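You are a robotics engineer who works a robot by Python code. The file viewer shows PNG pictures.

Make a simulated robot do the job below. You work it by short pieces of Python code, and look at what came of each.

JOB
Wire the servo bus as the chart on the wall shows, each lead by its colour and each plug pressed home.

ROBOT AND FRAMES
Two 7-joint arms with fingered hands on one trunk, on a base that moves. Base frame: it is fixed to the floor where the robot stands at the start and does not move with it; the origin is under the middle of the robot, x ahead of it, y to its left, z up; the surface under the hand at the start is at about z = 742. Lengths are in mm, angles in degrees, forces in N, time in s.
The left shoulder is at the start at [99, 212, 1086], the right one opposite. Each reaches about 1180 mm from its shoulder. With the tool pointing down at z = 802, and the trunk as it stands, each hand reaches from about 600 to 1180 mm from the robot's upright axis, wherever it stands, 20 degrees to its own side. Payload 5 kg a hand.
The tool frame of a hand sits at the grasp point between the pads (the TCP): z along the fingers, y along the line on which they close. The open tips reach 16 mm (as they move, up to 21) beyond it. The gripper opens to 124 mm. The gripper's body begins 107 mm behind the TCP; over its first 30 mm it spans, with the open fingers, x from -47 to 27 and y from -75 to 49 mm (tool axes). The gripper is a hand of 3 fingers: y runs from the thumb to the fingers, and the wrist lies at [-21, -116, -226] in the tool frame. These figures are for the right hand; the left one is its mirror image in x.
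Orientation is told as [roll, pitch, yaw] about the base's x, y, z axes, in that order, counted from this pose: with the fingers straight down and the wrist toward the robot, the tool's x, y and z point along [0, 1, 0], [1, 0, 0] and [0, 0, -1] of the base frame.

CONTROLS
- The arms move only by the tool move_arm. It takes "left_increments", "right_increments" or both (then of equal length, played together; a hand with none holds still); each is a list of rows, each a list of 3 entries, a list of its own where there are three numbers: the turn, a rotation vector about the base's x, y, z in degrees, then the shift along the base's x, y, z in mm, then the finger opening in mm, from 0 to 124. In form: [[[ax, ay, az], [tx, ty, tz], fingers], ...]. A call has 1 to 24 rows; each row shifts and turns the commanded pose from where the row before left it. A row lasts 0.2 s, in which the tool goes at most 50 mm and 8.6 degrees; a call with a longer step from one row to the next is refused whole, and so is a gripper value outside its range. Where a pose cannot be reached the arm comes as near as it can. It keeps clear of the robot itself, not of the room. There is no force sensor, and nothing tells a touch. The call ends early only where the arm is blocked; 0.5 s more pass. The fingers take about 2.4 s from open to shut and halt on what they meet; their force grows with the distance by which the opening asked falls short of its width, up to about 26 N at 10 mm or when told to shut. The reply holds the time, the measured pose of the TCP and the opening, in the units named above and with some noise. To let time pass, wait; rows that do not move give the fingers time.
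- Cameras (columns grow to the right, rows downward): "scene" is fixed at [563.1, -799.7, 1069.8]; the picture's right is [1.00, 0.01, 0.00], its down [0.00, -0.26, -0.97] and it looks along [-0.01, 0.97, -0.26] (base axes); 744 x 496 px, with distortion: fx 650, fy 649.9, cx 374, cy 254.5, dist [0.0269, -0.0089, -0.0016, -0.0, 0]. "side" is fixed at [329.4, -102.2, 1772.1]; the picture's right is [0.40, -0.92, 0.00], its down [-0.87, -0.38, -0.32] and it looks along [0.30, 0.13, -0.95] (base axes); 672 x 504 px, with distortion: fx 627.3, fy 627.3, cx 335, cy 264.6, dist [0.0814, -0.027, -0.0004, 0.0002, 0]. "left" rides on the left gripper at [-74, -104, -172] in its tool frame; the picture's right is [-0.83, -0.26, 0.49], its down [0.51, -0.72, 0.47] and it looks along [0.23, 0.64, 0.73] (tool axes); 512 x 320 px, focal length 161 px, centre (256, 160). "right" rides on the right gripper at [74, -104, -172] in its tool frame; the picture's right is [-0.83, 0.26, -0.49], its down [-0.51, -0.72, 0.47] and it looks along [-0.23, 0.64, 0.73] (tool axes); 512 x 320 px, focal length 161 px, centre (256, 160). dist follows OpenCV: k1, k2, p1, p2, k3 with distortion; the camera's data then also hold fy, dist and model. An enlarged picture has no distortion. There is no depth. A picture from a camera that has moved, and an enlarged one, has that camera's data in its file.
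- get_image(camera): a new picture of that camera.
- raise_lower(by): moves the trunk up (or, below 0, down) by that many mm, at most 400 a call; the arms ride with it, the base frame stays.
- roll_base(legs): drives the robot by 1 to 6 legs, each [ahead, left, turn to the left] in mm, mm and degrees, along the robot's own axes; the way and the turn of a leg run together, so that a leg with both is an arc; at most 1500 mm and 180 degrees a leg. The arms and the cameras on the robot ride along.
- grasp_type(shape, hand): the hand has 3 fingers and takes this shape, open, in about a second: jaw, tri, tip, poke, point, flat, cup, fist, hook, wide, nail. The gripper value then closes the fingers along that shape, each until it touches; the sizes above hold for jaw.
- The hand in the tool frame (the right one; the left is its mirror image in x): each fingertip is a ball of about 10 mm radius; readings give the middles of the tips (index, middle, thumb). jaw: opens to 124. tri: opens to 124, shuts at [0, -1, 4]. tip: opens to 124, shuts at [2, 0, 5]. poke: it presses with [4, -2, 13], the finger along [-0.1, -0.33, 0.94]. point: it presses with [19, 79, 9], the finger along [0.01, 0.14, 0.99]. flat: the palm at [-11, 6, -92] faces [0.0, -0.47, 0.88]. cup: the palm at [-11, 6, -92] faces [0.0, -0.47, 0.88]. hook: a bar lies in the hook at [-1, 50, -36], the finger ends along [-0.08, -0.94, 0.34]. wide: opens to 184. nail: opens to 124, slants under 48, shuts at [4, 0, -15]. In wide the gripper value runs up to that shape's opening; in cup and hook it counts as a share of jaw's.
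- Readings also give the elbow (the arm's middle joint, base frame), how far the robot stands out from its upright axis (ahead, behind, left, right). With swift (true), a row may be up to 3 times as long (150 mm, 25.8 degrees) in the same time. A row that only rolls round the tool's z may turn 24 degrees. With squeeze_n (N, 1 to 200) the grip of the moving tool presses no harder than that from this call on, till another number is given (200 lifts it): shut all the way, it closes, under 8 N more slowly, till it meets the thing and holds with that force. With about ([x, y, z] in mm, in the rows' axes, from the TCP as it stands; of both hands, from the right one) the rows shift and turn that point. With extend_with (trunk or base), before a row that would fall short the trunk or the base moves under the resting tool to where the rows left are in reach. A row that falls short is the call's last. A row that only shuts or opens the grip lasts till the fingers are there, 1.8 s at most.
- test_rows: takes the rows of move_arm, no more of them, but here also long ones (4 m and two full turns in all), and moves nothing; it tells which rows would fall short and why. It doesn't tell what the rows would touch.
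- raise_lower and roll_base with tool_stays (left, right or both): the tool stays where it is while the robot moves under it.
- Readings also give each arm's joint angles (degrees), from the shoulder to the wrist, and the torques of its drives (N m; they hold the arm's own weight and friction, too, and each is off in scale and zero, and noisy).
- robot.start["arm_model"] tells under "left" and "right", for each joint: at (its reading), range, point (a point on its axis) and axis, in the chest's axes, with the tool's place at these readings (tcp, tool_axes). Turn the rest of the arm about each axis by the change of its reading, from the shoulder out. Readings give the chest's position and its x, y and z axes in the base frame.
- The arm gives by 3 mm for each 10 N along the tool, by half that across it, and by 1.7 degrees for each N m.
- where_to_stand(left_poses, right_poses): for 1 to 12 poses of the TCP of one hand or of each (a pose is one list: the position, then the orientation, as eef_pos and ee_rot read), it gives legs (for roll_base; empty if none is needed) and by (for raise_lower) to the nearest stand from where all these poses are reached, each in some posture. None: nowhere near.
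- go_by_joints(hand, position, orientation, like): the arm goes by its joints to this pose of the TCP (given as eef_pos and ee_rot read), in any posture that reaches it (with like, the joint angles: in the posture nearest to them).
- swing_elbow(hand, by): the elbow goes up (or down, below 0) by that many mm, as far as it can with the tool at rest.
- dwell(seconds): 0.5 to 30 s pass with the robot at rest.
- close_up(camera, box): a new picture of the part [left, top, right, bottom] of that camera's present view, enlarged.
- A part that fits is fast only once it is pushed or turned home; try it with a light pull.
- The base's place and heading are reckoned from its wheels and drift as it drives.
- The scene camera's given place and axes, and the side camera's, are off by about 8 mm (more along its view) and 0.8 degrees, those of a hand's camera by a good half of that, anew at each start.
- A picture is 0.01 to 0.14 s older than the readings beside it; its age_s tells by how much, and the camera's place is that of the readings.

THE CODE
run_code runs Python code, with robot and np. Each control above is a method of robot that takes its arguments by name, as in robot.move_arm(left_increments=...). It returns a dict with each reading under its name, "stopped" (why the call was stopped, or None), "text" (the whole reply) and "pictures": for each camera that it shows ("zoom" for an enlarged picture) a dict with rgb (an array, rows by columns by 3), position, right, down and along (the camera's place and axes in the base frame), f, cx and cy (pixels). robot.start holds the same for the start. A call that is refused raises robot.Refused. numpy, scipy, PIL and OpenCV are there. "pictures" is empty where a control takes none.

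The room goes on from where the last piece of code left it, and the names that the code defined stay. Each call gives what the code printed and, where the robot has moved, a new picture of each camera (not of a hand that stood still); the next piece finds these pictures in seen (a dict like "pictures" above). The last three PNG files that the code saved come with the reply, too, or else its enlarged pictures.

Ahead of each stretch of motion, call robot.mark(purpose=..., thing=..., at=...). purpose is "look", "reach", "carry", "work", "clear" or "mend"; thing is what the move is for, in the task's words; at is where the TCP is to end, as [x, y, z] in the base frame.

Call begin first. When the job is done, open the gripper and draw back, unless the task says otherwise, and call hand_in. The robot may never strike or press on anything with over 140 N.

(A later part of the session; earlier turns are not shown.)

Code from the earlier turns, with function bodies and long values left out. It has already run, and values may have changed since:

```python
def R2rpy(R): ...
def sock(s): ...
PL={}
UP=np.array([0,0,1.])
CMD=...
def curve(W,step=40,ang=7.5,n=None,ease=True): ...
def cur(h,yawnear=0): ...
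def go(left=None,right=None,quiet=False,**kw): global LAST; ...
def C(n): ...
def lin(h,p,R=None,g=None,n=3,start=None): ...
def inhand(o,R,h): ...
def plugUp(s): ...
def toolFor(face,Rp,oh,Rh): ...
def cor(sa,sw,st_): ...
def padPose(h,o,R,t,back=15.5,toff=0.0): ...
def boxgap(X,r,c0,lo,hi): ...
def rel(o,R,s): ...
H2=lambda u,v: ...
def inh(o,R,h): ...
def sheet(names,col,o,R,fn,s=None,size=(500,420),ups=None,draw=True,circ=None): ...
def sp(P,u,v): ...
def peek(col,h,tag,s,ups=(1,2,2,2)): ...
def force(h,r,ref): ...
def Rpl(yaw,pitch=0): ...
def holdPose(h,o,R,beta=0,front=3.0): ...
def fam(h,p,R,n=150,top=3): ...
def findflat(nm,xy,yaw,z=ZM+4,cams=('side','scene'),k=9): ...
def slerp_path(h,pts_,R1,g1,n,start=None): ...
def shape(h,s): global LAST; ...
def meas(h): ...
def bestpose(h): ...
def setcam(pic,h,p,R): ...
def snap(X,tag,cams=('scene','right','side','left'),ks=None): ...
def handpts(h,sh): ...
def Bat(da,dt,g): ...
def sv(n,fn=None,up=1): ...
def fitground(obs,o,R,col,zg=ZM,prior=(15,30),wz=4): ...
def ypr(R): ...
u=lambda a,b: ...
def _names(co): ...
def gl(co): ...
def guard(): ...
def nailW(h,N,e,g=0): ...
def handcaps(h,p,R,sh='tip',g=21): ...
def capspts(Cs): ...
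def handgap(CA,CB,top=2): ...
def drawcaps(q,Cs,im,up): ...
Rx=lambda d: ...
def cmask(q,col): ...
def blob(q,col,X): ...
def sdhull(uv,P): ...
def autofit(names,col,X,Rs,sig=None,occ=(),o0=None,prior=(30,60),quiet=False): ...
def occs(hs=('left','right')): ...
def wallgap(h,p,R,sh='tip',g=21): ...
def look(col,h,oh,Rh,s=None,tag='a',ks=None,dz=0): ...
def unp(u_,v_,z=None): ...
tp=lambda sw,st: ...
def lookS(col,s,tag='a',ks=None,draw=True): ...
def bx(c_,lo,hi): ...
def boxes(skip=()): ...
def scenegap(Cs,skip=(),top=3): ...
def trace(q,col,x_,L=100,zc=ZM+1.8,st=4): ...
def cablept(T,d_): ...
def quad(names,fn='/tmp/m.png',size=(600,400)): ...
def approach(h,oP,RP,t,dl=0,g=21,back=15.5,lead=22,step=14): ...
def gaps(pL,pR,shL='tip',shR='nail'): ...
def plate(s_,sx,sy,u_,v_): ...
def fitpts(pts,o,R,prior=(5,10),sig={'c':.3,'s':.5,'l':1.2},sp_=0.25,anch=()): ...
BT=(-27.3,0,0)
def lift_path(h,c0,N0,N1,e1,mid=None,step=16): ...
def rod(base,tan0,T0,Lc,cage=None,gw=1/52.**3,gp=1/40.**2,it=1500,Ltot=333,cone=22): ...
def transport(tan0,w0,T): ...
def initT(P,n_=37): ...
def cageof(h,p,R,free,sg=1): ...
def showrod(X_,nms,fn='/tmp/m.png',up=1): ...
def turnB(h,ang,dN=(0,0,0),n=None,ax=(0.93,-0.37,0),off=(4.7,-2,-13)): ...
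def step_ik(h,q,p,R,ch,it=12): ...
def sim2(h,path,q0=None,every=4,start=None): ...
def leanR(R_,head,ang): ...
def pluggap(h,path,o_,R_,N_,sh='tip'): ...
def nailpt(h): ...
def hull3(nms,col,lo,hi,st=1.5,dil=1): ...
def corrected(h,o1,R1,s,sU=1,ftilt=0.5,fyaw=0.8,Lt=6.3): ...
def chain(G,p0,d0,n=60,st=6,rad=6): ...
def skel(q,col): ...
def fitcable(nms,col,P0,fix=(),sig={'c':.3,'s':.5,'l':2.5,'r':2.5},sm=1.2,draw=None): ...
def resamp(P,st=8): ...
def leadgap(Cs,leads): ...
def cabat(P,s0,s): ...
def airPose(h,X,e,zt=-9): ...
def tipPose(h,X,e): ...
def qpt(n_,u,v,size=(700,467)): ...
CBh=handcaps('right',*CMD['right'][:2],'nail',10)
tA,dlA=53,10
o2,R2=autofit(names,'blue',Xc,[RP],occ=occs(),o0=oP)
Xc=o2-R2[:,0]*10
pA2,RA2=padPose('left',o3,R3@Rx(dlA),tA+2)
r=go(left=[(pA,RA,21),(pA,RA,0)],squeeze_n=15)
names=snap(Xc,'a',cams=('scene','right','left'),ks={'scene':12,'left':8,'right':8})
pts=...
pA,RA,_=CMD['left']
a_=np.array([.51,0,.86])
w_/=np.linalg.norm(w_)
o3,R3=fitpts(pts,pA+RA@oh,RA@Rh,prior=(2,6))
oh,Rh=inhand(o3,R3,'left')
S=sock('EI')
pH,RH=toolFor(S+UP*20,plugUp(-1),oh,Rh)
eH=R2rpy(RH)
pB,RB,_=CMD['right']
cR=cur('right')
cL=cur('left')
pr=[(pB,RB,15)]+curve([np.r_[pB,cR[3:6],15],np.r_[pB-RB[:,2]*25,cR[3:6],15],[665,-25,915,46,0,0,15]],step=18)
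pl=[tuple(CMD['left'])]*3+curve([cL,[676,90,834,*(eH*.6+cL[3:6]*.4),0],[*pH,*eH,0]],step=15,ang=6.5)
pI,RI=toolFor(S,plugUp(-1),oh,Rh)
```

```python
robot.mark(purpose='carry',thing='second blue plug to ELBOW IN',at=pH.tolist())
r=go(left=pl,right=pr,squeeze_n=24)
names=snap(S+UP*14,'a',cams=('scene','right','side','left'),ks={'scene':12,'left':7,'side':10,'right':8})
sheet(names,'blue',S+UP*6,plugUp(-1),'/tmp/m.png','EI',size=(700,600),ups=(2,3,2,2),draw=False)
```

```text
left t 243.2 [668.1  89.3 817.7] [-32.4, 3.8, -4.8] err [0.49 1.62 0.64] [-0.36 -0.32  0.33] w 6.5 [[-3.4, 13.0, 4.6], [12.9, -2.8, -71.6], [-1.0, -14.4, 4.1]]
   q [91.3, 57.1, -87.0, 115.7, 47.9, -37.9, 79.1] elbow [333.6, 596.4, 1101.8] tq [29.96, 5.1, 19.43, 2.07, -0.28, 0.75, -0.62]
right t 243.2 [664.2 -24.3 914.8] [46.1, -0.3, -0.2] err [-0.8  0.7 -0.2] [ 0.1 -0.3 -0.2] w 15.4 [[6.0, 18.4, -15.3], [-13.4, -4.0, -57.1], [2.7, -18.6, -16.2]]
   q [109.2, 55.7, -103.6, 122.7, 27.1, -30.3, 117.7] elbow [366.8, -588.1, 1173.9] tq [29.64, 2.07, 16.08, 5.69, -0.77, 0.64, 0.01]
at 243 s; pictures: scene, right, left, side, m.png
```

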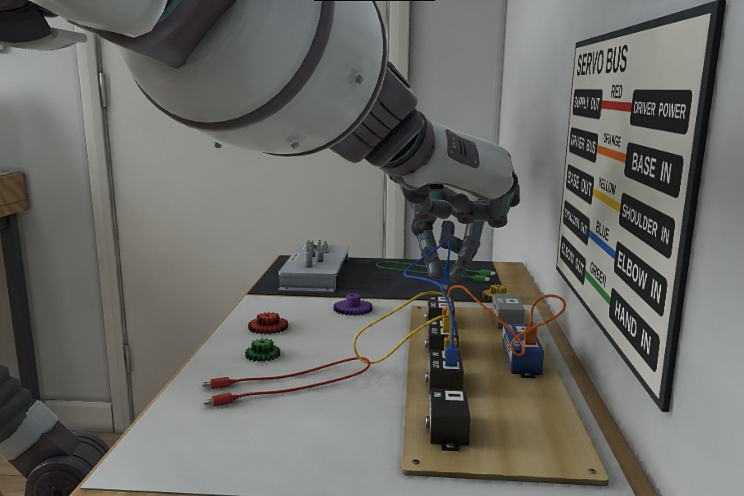

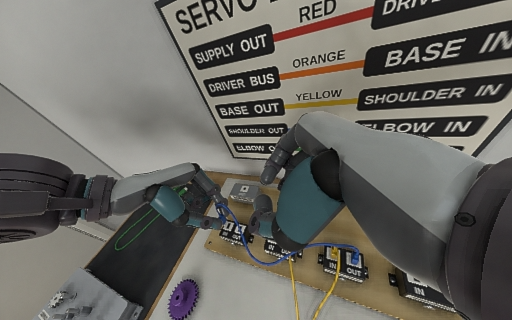

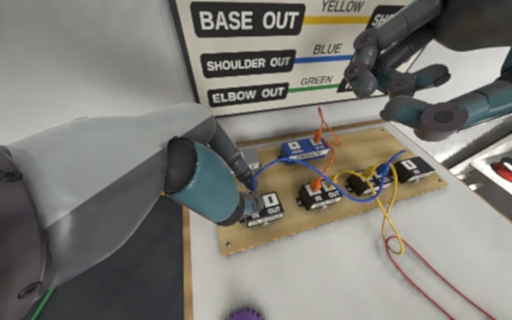

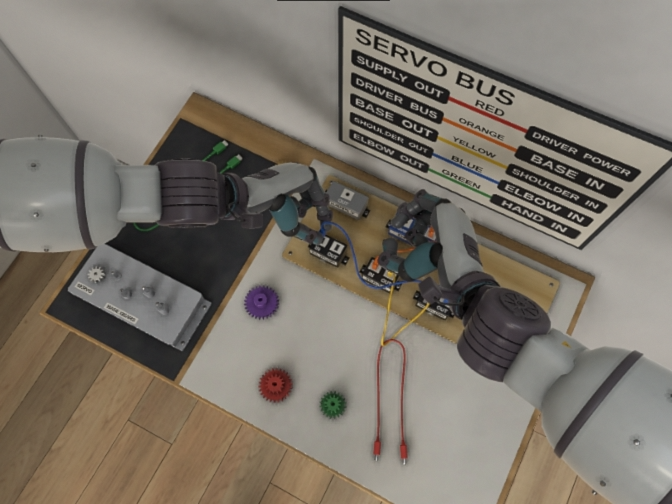

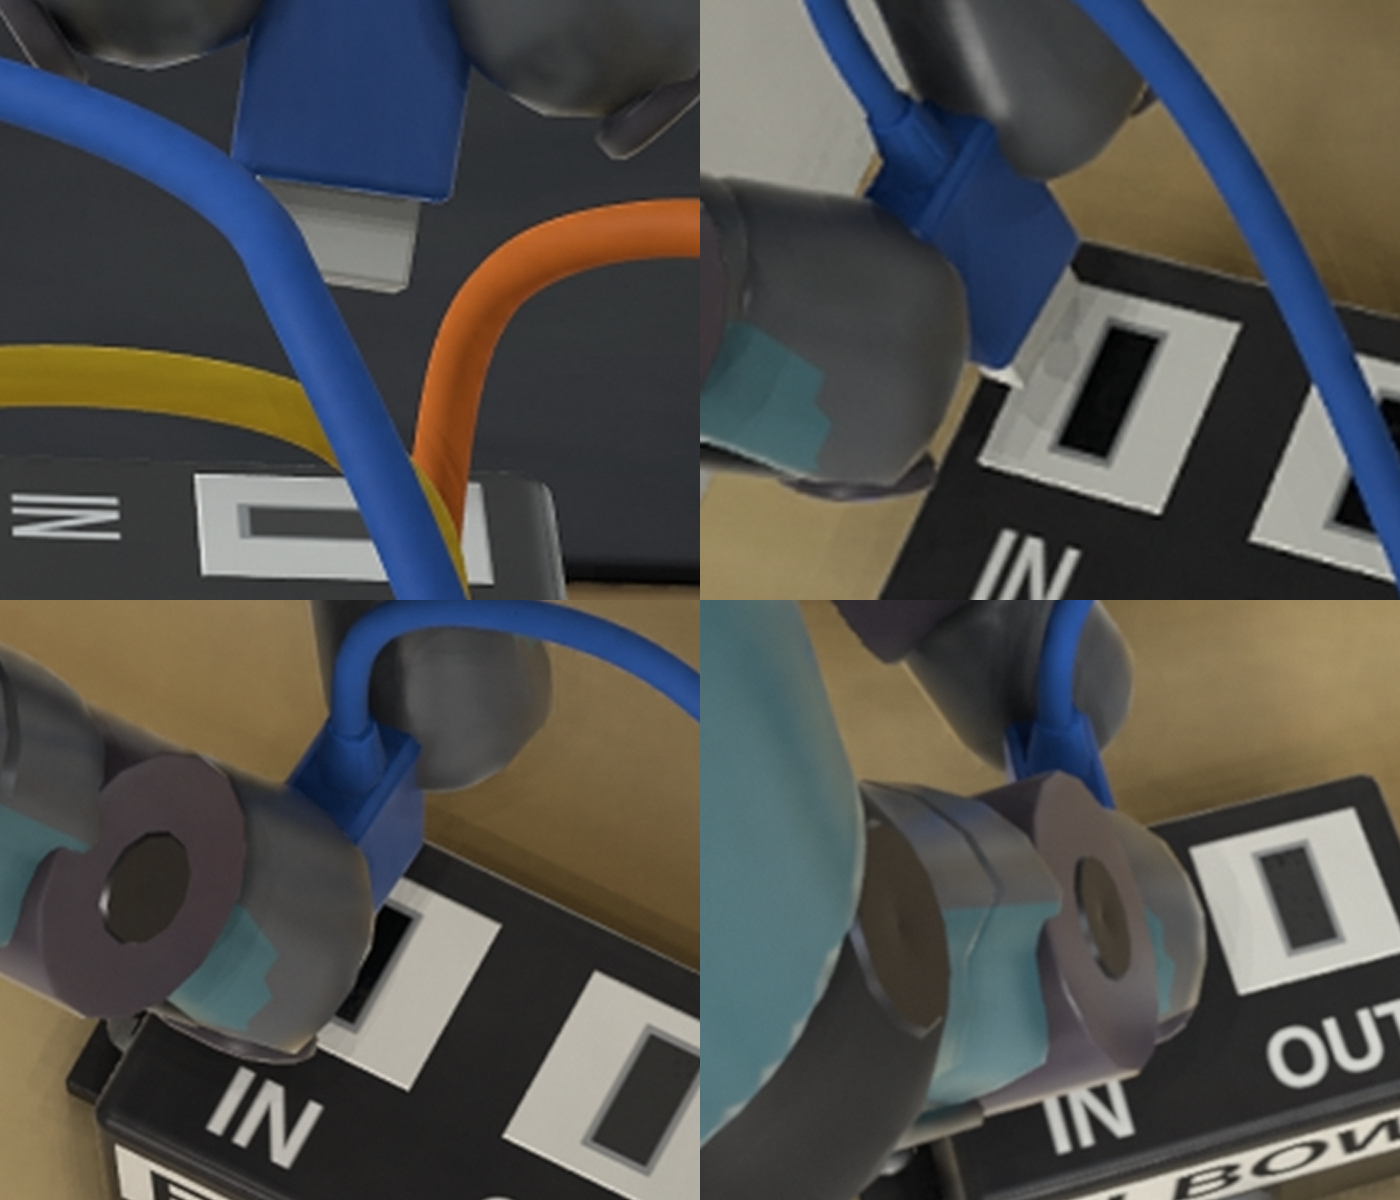

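```python
pts=[sp(cor(1,1,-1),238,171),sp(cor(1,-1,-1),447,198),sp(tp(-1,-1),402,287),
 sp(cor(1,-1,-1),1077,243),sp(cor(1,1,-1),1003,364),sp(cor(-1,-1,-1),988,127),sp(tp(1,-1),1021,383),sp(BT,888,110),
 sp(cor(-1,-1,-1),415,743),sp(cor(1,-1,-1),422,835),sp(BT,350,725),sp(BT,1062,718)]
an=[plate('EI',-1,1,194,474),plate('EI',1,1,482,483),plate('EI',1,-1,495,584),plate('EI',-1,-1,201,575),
 plate('EI',1,-1,1243,324),plate('EI',-1,-1,1160,515),plate('EI',-1,1,978,463),
 plate('EI',1,-1,502,925),plate('EI',-1,-1,410,1090),plate('EO',1,1,594,970),plate('EO',-1,1,502,1136),
 plate('EO',1,1,1190,847),plate('EO',1,-1,1355,808),plate('EO',-1,1,1240,995)]
o1,R1=fitpts(pts,S+UP*20,plugUp(-1),anch=an); rel(o1,R1,'EI'); oh1,Rh1=inhand(o1,R1,'left')
```

```text
res mm [ 0.1 -0.2 -0.3 -0.1  0.1  0.2  0.  -0.2 -0.2  0.2  0.6 -1.   0.1  0.  -0.1  0.6  0.8 -0.7 -0.2  0.2 -0.1  0.3 -0.1  0.   0.1  0.1 -0.2  0.1 -0.2 -0.1  0.2
 -0.1 -0.4  0.2 -0.1 -0.2  0.3 -0.  -0.3 -0.1 -0.3 -0.2  0.2  0.2  0.3  0.   0.2  0.1 -0.2  0.   0.1 -0.3] shifts [ 0.1  0.1 -0.2  2.   0.1 -0.1 -0.1  0.4] sd [0.2 0.3 0.2 0.6 0.5 1.8]
tip-socket [-1.26  0.11 15.88] axis [-0.08  0.01 -1.  ] tilt deg [-4.66  0.34] yaw -5.2
in hand: face [ 6.72 -1.67 16.28] axis [ 0.53 -0.01  0.85] w [ 0.05 -1.   -0.05] t_eff 57.7
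at 243 s; pictures: none, as the robot has not moved
```

```python
pf,Rt=corrected('left',o1,R1,'EI',-1,ftilt=0.9,fyaw=0.9); p=pf+UP*8.6; print(p,R2rpy(Rt))
robot.mark(purpose='carry',thing='second blue plug to ELBOW IN',at=p.tolist())
r=go(left=lin('left',p,Rt,n=3),squeeze_n=26); ref=r['left_joint torques']
names=snap(S+UP*8,'a',cams=('scene','right'),ks={'scene':14,'right':10})
sheet(names,'blue',S-UP*1,plugUp(-1),'/tmp/m.png','EI',size=(700,600),ups=(2,3),draw=False)
```

```text
[666.9   87.88 803.66] [-32.26  -0.05  -0.4 ]
left t 244.2 [667.9  87.2 803.9] [-32.6, 0.0, -0.3] err [ 1.   -0.68  0.24] [-0.34  0.06  0.1 ] w 6.2 [[-6.1, 10.5, 6.7], [12.9, -2.8, -71.6], [-1.0, -14.4, 4.1]]
   q [85.1, 57.0, -83.2, 117.7, 33.6, -39.6, 89.6] elbow [320.7, 593.6, 1076.0] tq [28.37, 7.2, 18.6, 3.26, -0.63, 0.65, -0.6]
at 244 s; pictures: scene, left, side, m.png
```

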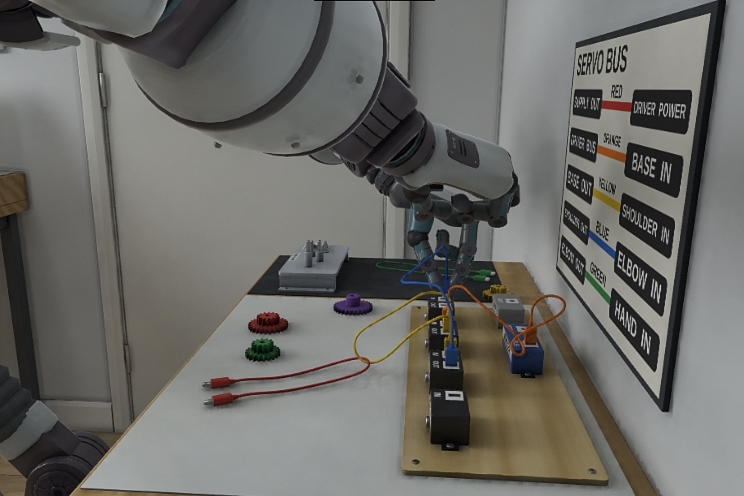

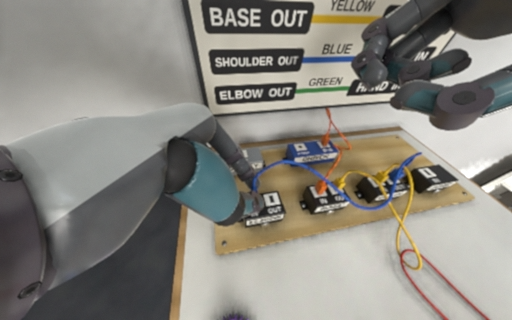

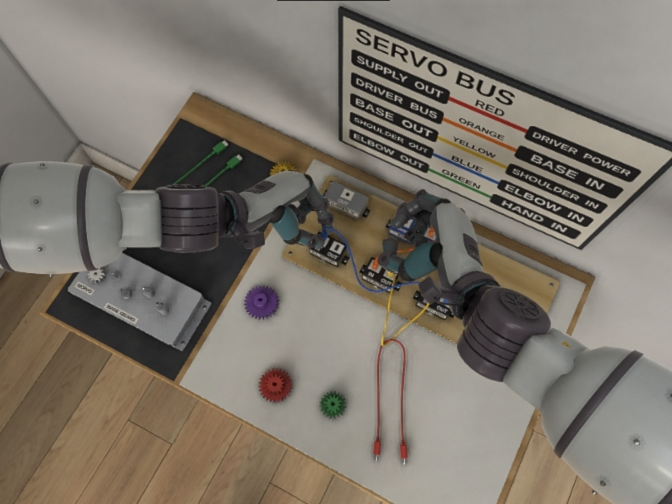

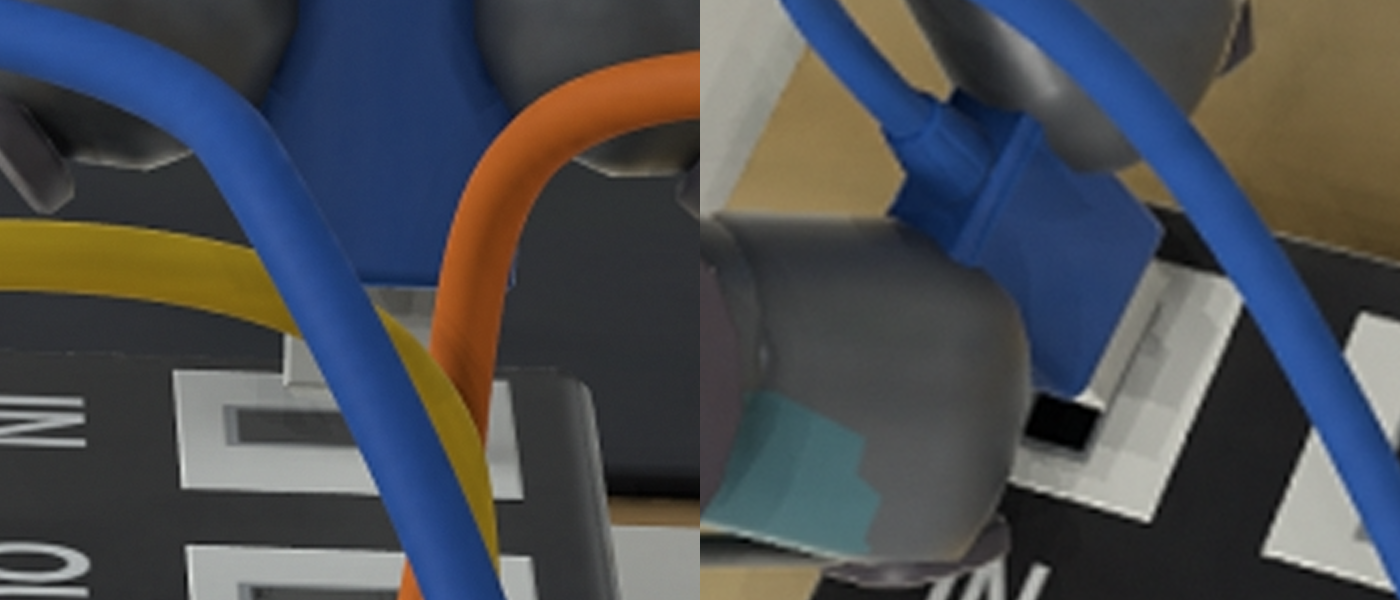

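```python
pts=[sp(tp(1,-1),293,387),sp(cor(1,-1,-1),509,284),
 sp(cor(1,-1,-1),1159,232),sp(cor(1,1,-1),1083,392),sp(tp(1,-1),1100,407),sp(BT,908,118),sp(cor(-1,-1,1),957,90)]
an=[plate('EI',-1,1,174,371),plate('EI',1,1,510,381),plate('EI',1,-1,523,499),plate('EI',-1,-1,183,487),
 plate('EI',-1,-1,1151,522),plate('EO',1,1,1360,312),plate('EO',-1,1,1261,553)]
o1,R1=fitpts(pts,S+UP*8.6,plugUp(-1),anch=an,prior=(5,3)); rel(o1,R1,'EI'); oh1,Rh1=inhand(o1,R1,'left')
```

```text
res mm [ 0.   0.2 -0.2 -0.1 -0.2 -0.1 -0.3  0.2  0.5  0.   0.2  0.1 -0.1 -0.9  0.1  0.  -0.2  0.  -0.  -0.1  0.1 -0.  -0.3 -0.2  0.1  0.3  0.2  0. ] shifts [ 0.1  0.  -0.2  2. ] sd [0.2 0.4 0.3 0.9 0.6 1.7]
tip-socket [ 1.41 -3.23  3.73] axis [ 0.   -0.02 -1.  ] tilt deg [ 0.06 -1.41] yaw -1.5
in hand: face [ 3.3  -0.51 16.75] axis [ 0.51 -0.    0.86] w [ 0.07 -1.   -0.05] t_eff 59.1
at 244 s; pictures: none, as the robot has not moved
```

```python
pf,Rt=corrected('left',o1,R1,'EI',-1,ftilt=0.5,fyaw=0.7); pf=pf+[0,0.1,0]; print(pf,R2rpy(Rt))
robot.mark(purpose='work',thing='press blue plug into ELBOW IN',at=pf.tolist())
r=go(left=[(pf+UP*8.6,Rt,0),(pf+UP*7.2,Rt,0),(pf+UP*4.5,Rt,0),(pf+UP*2,Rt,0)],squeeze_n=26); print(force('left',r,ref))
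names=snap(S+UP*8,'a',cams=('scene','right'),ks={'scene':14,'right':10})
sheet(names,'blue',S-UP*1,plugUp(-1),'/tmp/m.png','EI',size=(700,600),ups=(2,3),draw=False)
```

```text
[665.6   91.03 793.71] [-31.56  -0.06   0.66]
left t 245.2 [665.3  92.5 801.2] [-32.1, -0.7, 0.7] err [-0.3   1.47  5.49] [-0.53 -0.64  0.03] w 6.2 [[-3.4, 10.6, 4.0], [12.9, -2.8, -71.6], [-4.0, -15.1, 3.1]]
   q [83.7, 57.2, -82.5, 118.1, 31.0, -40.3, 91.2] elbow [317.1, 592.7, 1069.3] tq [23.7, 7.88, 14.76, 1.73, -0.35, -0.45, -0.96]
[ 0.93 -0.44  6.77]
at 245 s; pictures: scene, left, side, m.png
```

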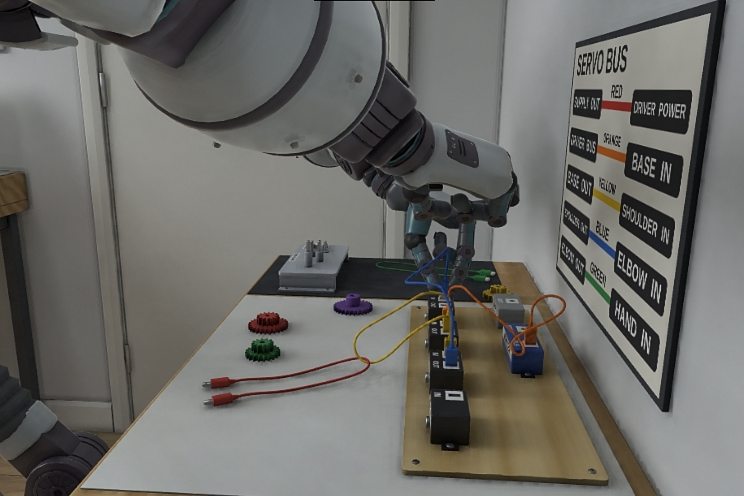

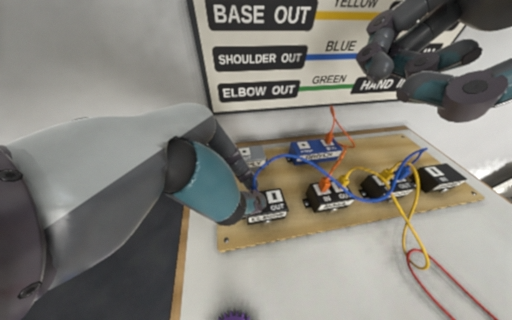

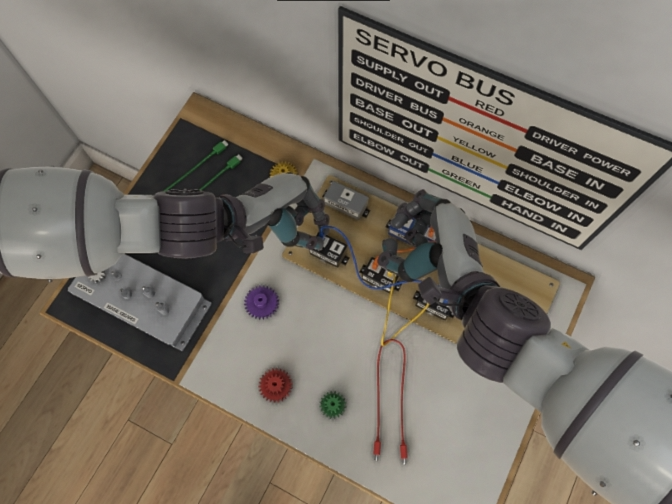

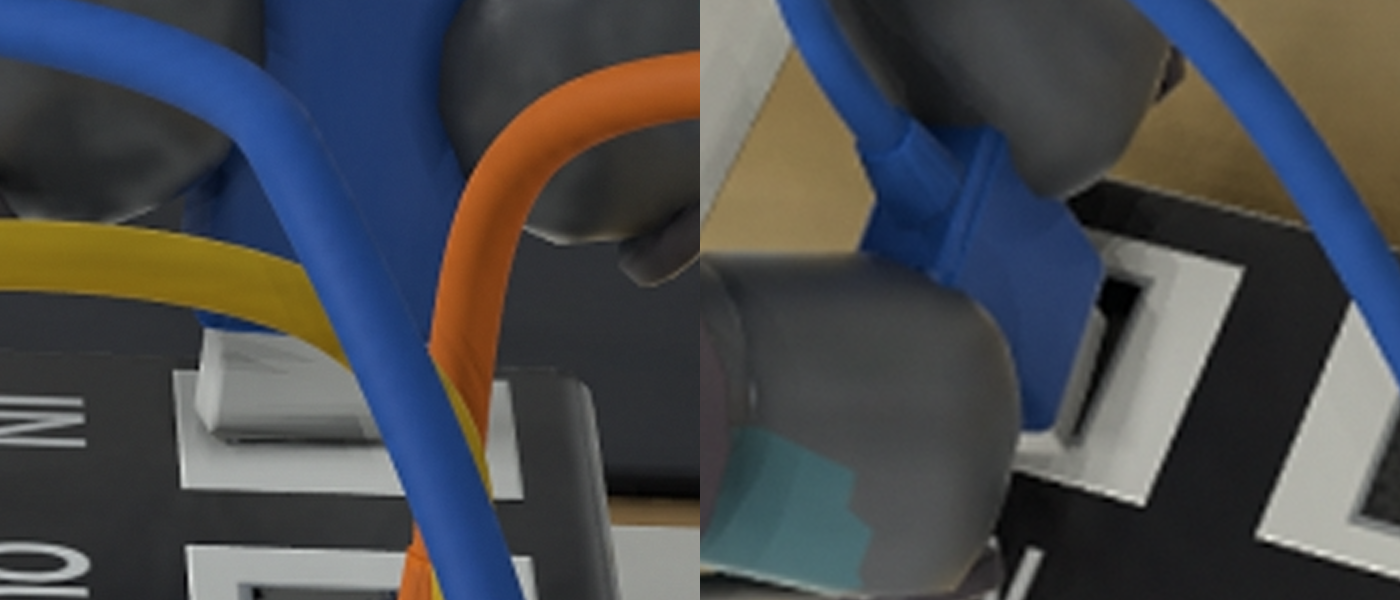

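```python
p=pf+np.array([1.5,-0.8,9.5])
robot.mark(purpose='mend',thing='blue plug on the rim of ELBOW IN',at=p.tolist())
r=go(left=[(pf+[0.3,0,7.5],Rt,0),(p,Rt,0)],squeeze_n=26); print(force('left',r,ref))
names=snap(S+UP*8,'a',cams=('scene','right','side','left'),ks={'scene':14,'right':10,'side':10,'left':8})
sheet(names,'blue',S+UP*1,plugUp(-1),'/tmp/m.png','EI',size=(700,600),ups=(2,3,2,2),draw=False)
```

```text
left t 246.1 [666.8  91.  803.9] [-32.0, -0.5, 0.8] err [-0.3   0.77  0.69] [-0.43 -0.44  0.13] w 5.6 [[-3.0, 12.1, 5.0], [12.9, -2.8, -71.6], [-3.2, -15.2, 3.1]]
   q [84.1, 57.2, -82.4, 118.3, 31.7, -40.8, 90.9] elbow [317.0, 595.8, 1075.5] tq [29.18, 8.1, 18.56, 3.06, -0.51, 0.69, -0.64]
[ 0.43 -1.36 -1.02]
at 246 s; pictures: scene, left, side, m.png
```

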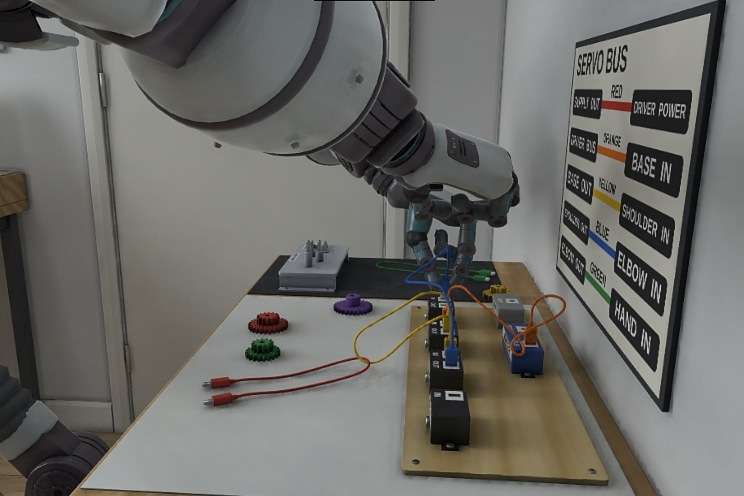

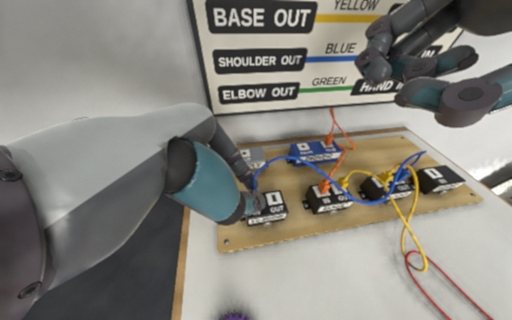

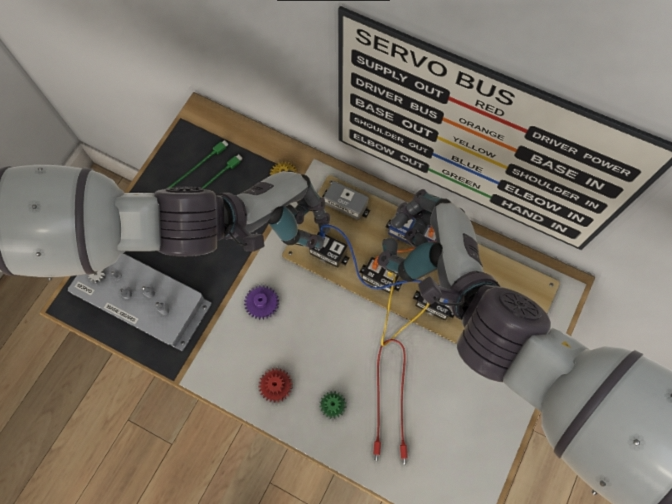

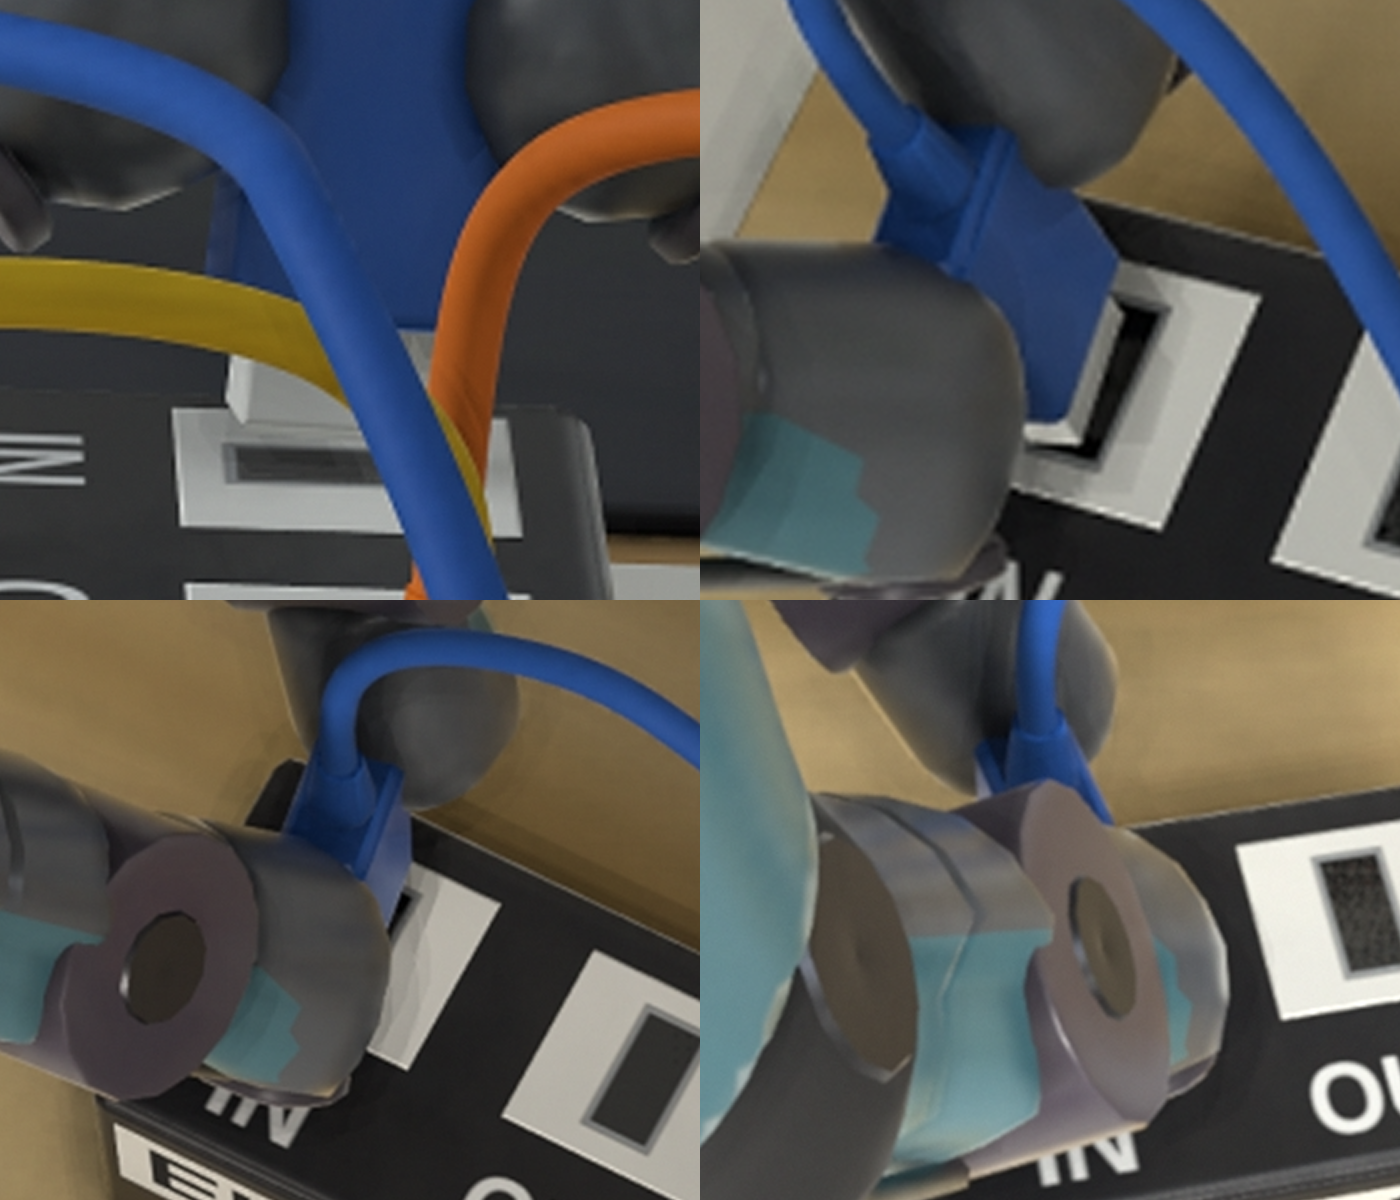

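```python
pts=[sp(tp(1,-1),248,417),sp(tp(1,1),231,400),
 sp(cor(1,-1,-1),1116,264),sp(cor(1,1,-1),1062,417),sp(tp(1,-1),1077,439),sp(tp(-1,-1),1121,318),sp(BT,893,135),
 sp(cor(-1,-1,-1),399,772),sp(cor(1,-1,-1),409,862),sp(BT,342,768),sp(BT,1040,720)]
an=[plate('EI',-1,1,173,409),plate('EI',1,1,508,419),plate('EI',1,-1,522,537),plate('EI',-1,-1,181,525),
 plate('EI',1,-1,1261,296),plate('EI',-1,-1,1163,529),plate('EO',-1,1,1271,560),
 plate('EI',1,-1,501,904),plate('EI',-1,-1,406,1068),plate('EO',1,1,594,950),plate('EO',-1,1,502,1116),plate('EO',1,1,1237,846),plate('EO',-1,1,1282,1020)]
o1,R1=fitpts(pts,S+UP*8.6,plugUp(-1),anch=an,prior=(5,8)); rel(o1,R1,'EI'); oh1,Rh1=inhand(o1,R1,'left')
```

```text
res mm [-0.2  0.2  0.1 -0.1  0.  -0.4 -0.3  0.1  0.1  0.1  0.   0.3 -0.  -0.   0.6 -1.  -0.  -0.3 -0.3  0.1  0.2  0.1  0.1 -0.  -0.1  0.  -0.1 -0.1  0.1 -0.1 -0.1
  0.1 -0.1 -0.2  0.4 -0.1 -0.3  0.1 -0.   0.1  0.1  0.2  0.1  0.1 -0.1  0.1 -0.1 -0.3] shifts [ 0.1  0.   0.2  1.7  0.1  0.  -0.2  0.8] sd [0.2 0.2 0.3 0.5 0.4 1.6]
tip-socket [-1.16  0.27  2.89] axis [-0.06 -0.02 -1.  ] tilt deg [-3.53 -0.97] yaw 6.9
in hand: face [ 4.38 -2.75 16.46] axis [ 0.51 -0.06  0.86] w [-0.07 -1.   -0.03] t_eff 59.1
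at 246 s; pictures: none, as the robot has not moved
```

```python
pf,Rt=corrected('left',o1,R1,'EI',-1,ftilt=0.7,fyaw=0.85); p=pf+UP*7.5; print(p,R2rpy(Rt))
robot.mark(purpose='carry',thing='second blue plug to ELBOW IN',at=p.tolist())
r=go(left=lin('left',p,Rt,n=2),squeeze_n=26); ref=r['left_joint torques']
names=snap(S+UP*8,'a',cams=('scene','right'),ks={'scene':14,'right':10})
sheet(names,'blue',S+UP*1,plugUp(-1),'/tmp/m.png','EI',size=(700,600),ups=(2,3),draw=False)
```

```text
[667.72  89.45 801.67] [-31.1   -2.59  -5.24]
left t 247.1 [668.3  90.2 803. ] [-31.3, -3.1, -5.2] err [0.58 0.75 1.33] [-0.25 -0.49  0.03] w 5.6 [[-3.0, 12.1, 5.0], [12.9, -2.8, -71.6], [-3.2, -15.2, 3.1]]
   q [86.8, 57.7, -85.7, 116.9, 33.7, -34.9, 84.8] elbow [319.0, 598.6, 1083.9] tq [28.41, 8.06, 18.99, 3.16, -0.61, 0.55, -0.57]
at 247 s; pictures: scene, left, side, m.png
```

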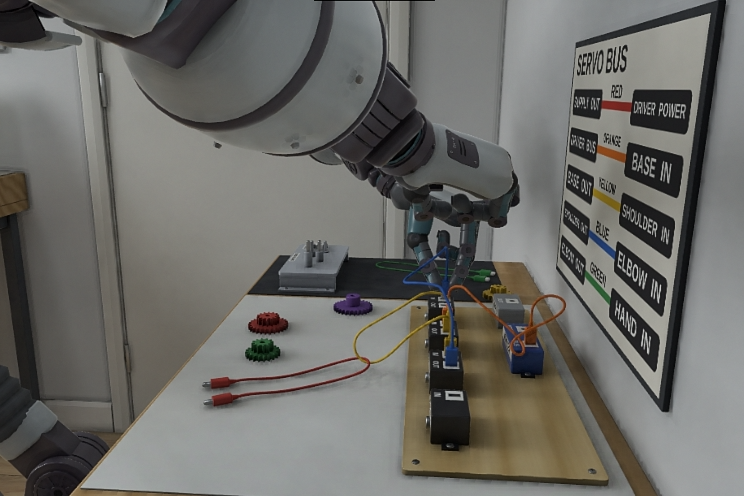

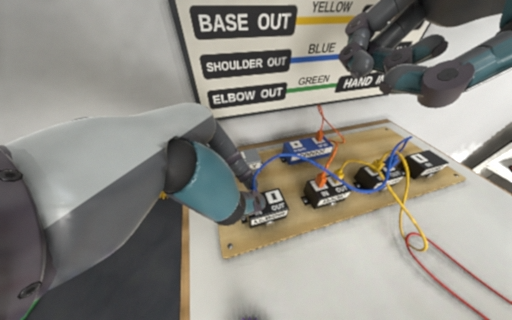

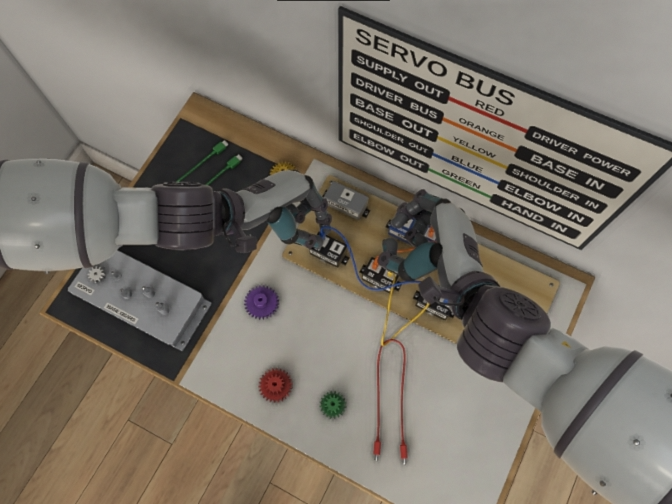

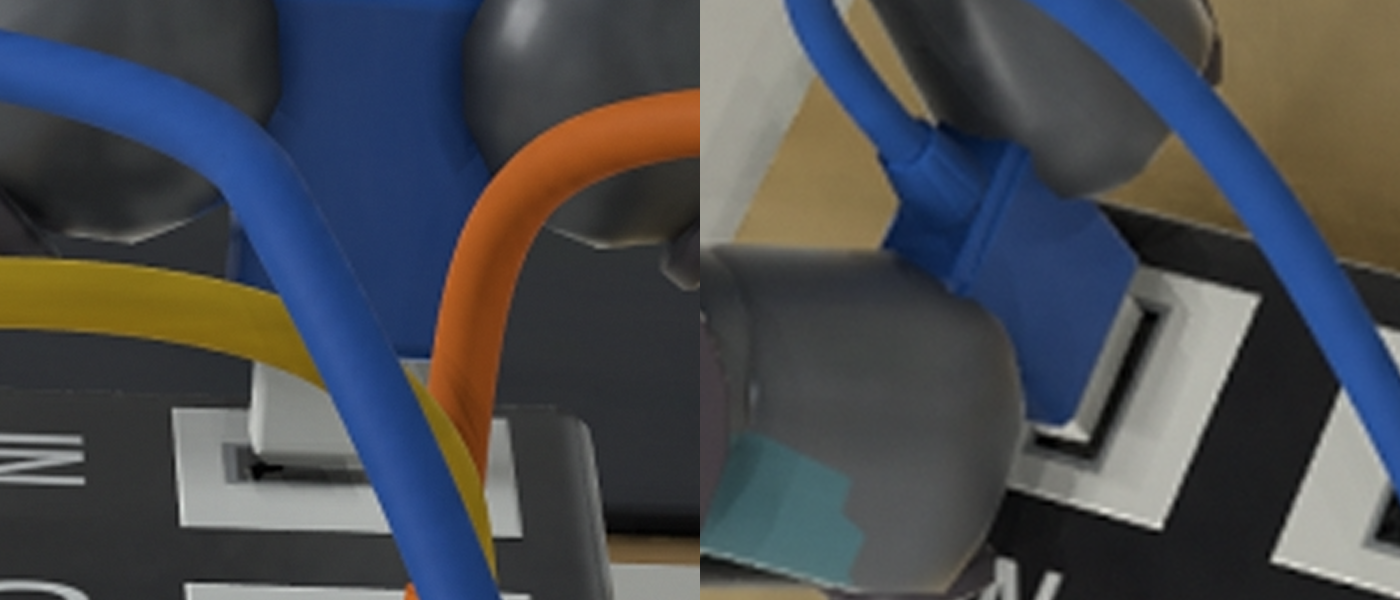

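```python
pf=pf+[-0.2,0,0]
robot.mark(purpose='work',thing='press blue plug into ELBOW IN',at=pf.tolist())
r=go(left=[(pf+UP*5,Rt,0),(pf+UP*2.5,Rt,0)],squeeze_n=26); print(force('left',r,ref))
names=snap(S+UP*8,'a',cams=('scene','right'),ks={'scene':14,'right':10})
sheet(names,'blue',S+UP*1,plugUp(-1),'/tmp/m.png','EI',size=(700,600),ups=(2,3),draw=False)
```

```text
left t 247.8 [667.   90.5 800.1] [-31.5, -3.2, -5.2] err [-0.52  1.05  3.43] [-0.45 -0.57  0.02] w 5.6 [[-3.0, 12.1, 5.0], [12.9, -2.8, -71.6], [-1.4, -15.6, 2.3]]
   q [86.3, 57.6, -85.5, 116.6, 33.3, -34.6, 84.9] elbow [318.5, 598.2, 1078.4] tq [24.84, 7.59, 15.77, 1.82, -0.39, -0.2, -0.8]
[-0.67  1.29  6.42]
at 248 s; pictures: scene, side, m.png
```

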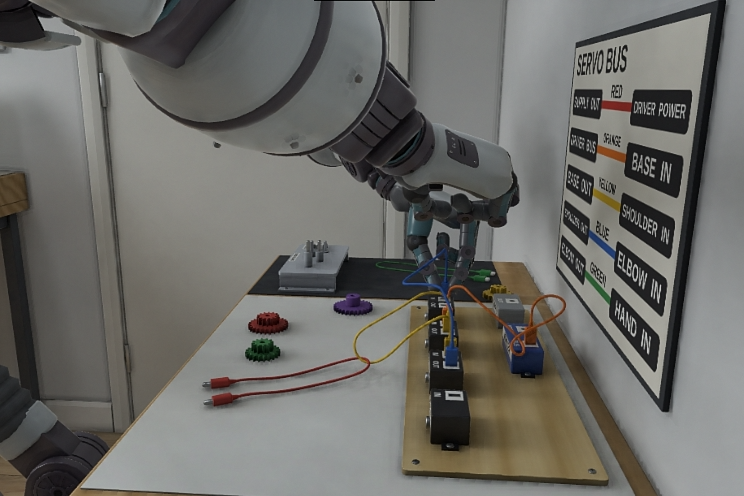

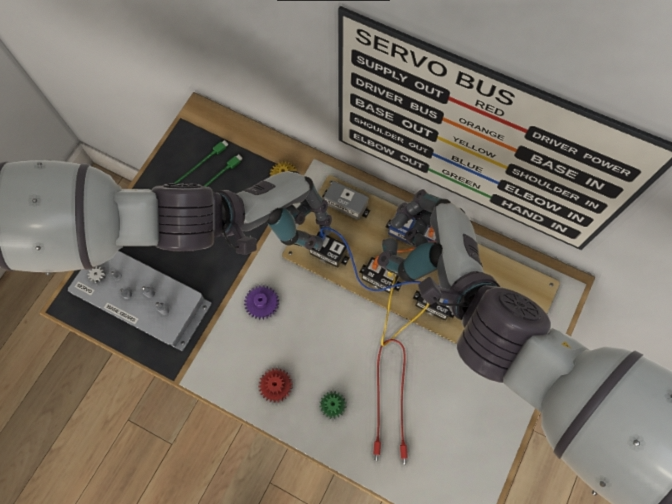

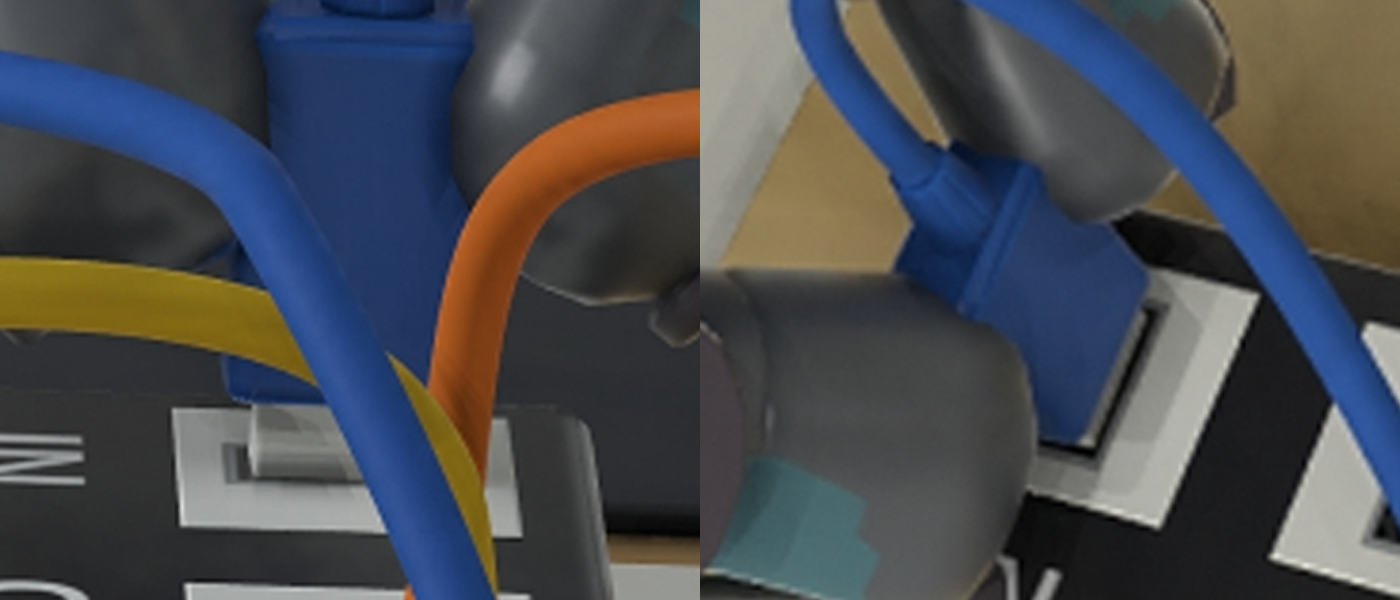

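```python
robot.mark(purpose='work',thing='press blue plug home in ELBOW IN',at=pf.tolist())
d=np.array([0.5,-1.0,0])
r=go(left=[(pf-UP*1+d*.5,Rt,0),(pf-UP*5+d,Rt,0),(pf-UP*9.5+d*1.3,Rt,0)],squeeze_n=26); print(force('left',r,ref))
n1=snap(S+UP*8,'b',cams=('scene','right'),ks={'scene':14,'right':10})
sheet(n1,'blue',S+UP*1,plugUp(-1),'/tmp/m.png','EI',size=(700,600),ups=(2,3),draw=False)
```

```text
left t 248.7 [666.5  89.2 794.1] [-31.6, -3.3, -5.2] err [-1.67  1.05  9.43] [-0.56 -0.66  0.01] w 6.0 [[-3.0, 11.2, 4.8], [12.9, -2.8, -71.6], [-2.7, -15.7, 2.5]]
   q [85.5, 57.2, -85.3, 116.0, 32.6, -34.1, 85.0] elbow [319.5, 595.8, 1076.1] tq [19.07, 7.85, 9.94, -0.84, -0.02, -1.69, -1.26]
[-1.2   1.94 16.88]
at 249 s; pictures: scene, left, side, m.png
```

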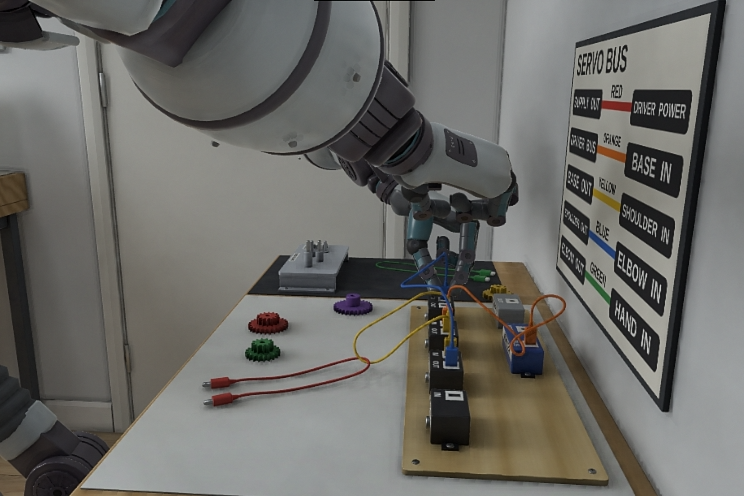

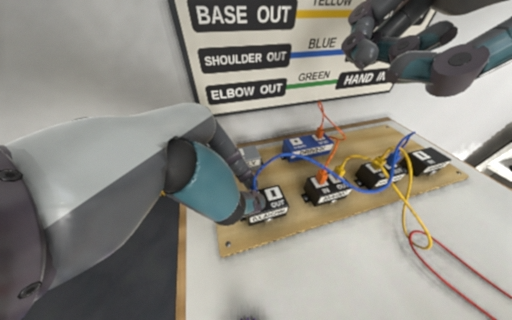

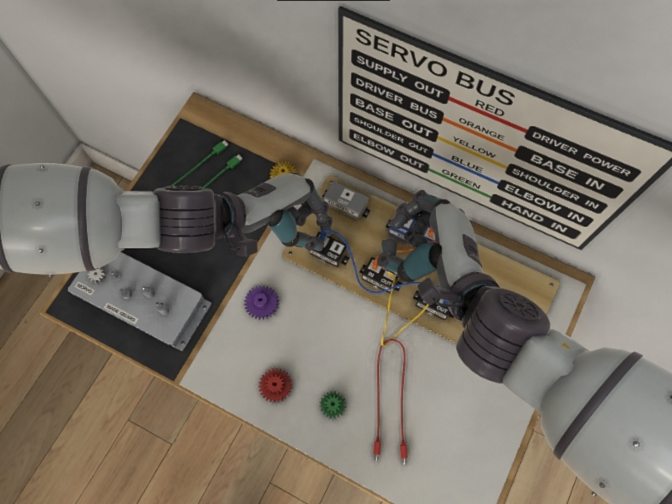

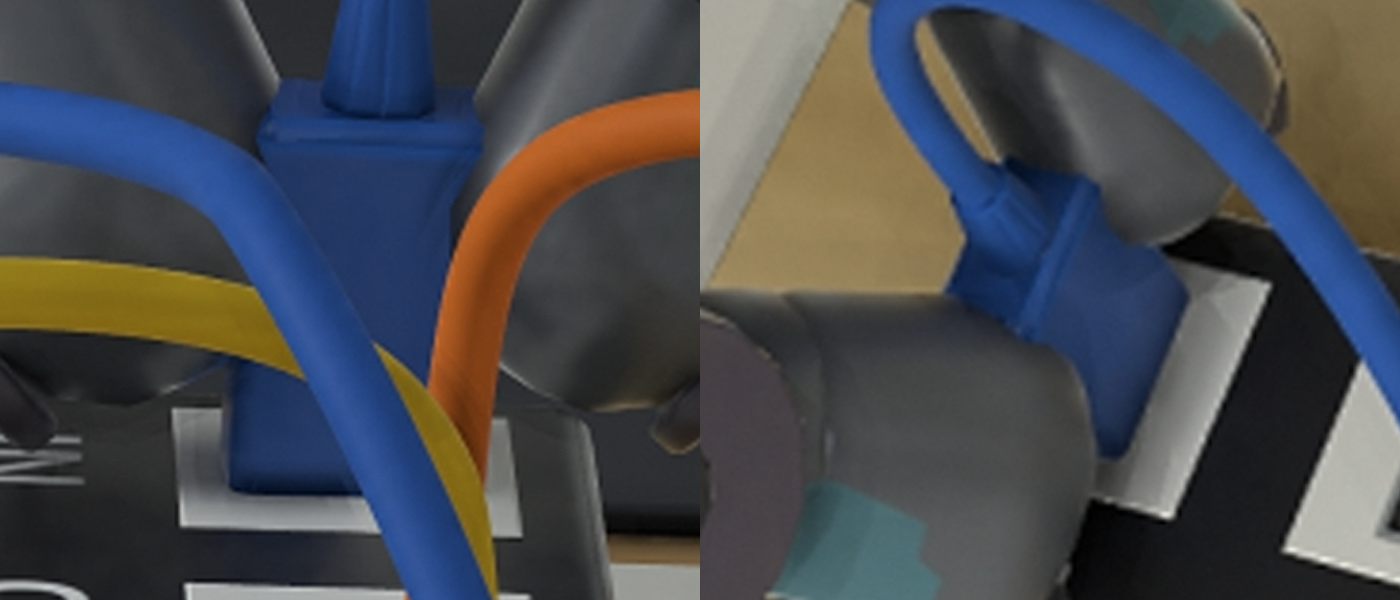

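```python
pp=np.array([667.6,88.3,798.2])
robot.mark(purpose='work',thing='light pull on blue plug in ELBOW IN',at=pp.tolist())
r=go(left=[(pp-UP*6,Rt,0),(pp,Rt,0)],squeeze_n=26); print(force('left',r,ref))
n1=snap(S+UP*8,'b',cams=('scene','right'),ks={'scene':14,'right':10})
sheet(n1,'blue',S+UP*1,plugUp(-1),'/tmp/m.png','EI',size=(700,600),ups=(2,3),draw=False)
q=C('s_green'); sv('s_green','b')
TG={}
for nm_ in ('G1','G2'):
    TG[nm_]=trace(q,'green',PL[nm_][1],L=240,zc=743); print(nm_,TG[nm_][::4].round(0).tolist())
```

```text
left t 249.5 [667.8  88.1 797.1] [-31.3, -2.9, -5.1] err [ 0.2 -0.2 -1.1] [-0.23 -0.29  0.13] w 6.1 [[-3.0, 11.2, 4.8], [12.9, -2.8, -71.6], [1.2, -15.2, 3.0]]
   q [85.7, 57.3, -85.1, 116.6, 33.2, -35.1, 84.7] elbow [322.3, 593.2, 1076.9] tq [34.45, 7.43, 22.66, 3.32, -0.9, 1.71, -0.41]
[-3.72  0.84 -5.79]
G1 [[30.0, 749.0, 345.0, -23.0], [46.0, 734.0, 352.0, -25.0], [62.0, 720.0, 359.0, -26.0], [78.0, 706.0, 366.0, -25.0], [94.0, 691.0, 373.0, -25.0], [110.0, 677.0, 380.0, -25.0], [126.0, 660.0, 384.0, -25.0], [142.0, 646.0, 391.0, -26.0], [158.0, 632.0, 398.0, -27.0], [174.0, 617.0, 405.0, -24.0], [190.0, 602.0, 410.0, -19.0], [206.0, 586.0, 412.0, -4.0], [222.0, 572.0, 402.0, 40.0], [238.0, 570.0, 385.0, 90.0]]
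G2 [[30.0, 733.0, 308.0, -24.0], [46.0, 718.0, 315.0, -22.0], [62.0, 703.0, 321.0, -22.0], [78.0, 689.0, 327.0, -22.0], [94.0, 674.0, 333.0, -22.0], [110.0, 659.0, 339.0, -22.0], [126.0, 644.0, 345.0, -21.0], [142.0, 629.0, 351.0, -21.0], [158.0, 614.0, 356.0, -20.0], [174.0, 599.0, 362.0, -23.0], [190.0, 585.0, 370.0, -29.0], [206.0, 573.0, 380.0, -43.0], [222.0, 570.0, 397.0, -85.0], [238.0, 580.0, 410.0, -135.0]]
at 250 s; pictures: scene, side, m.png, b.png
```

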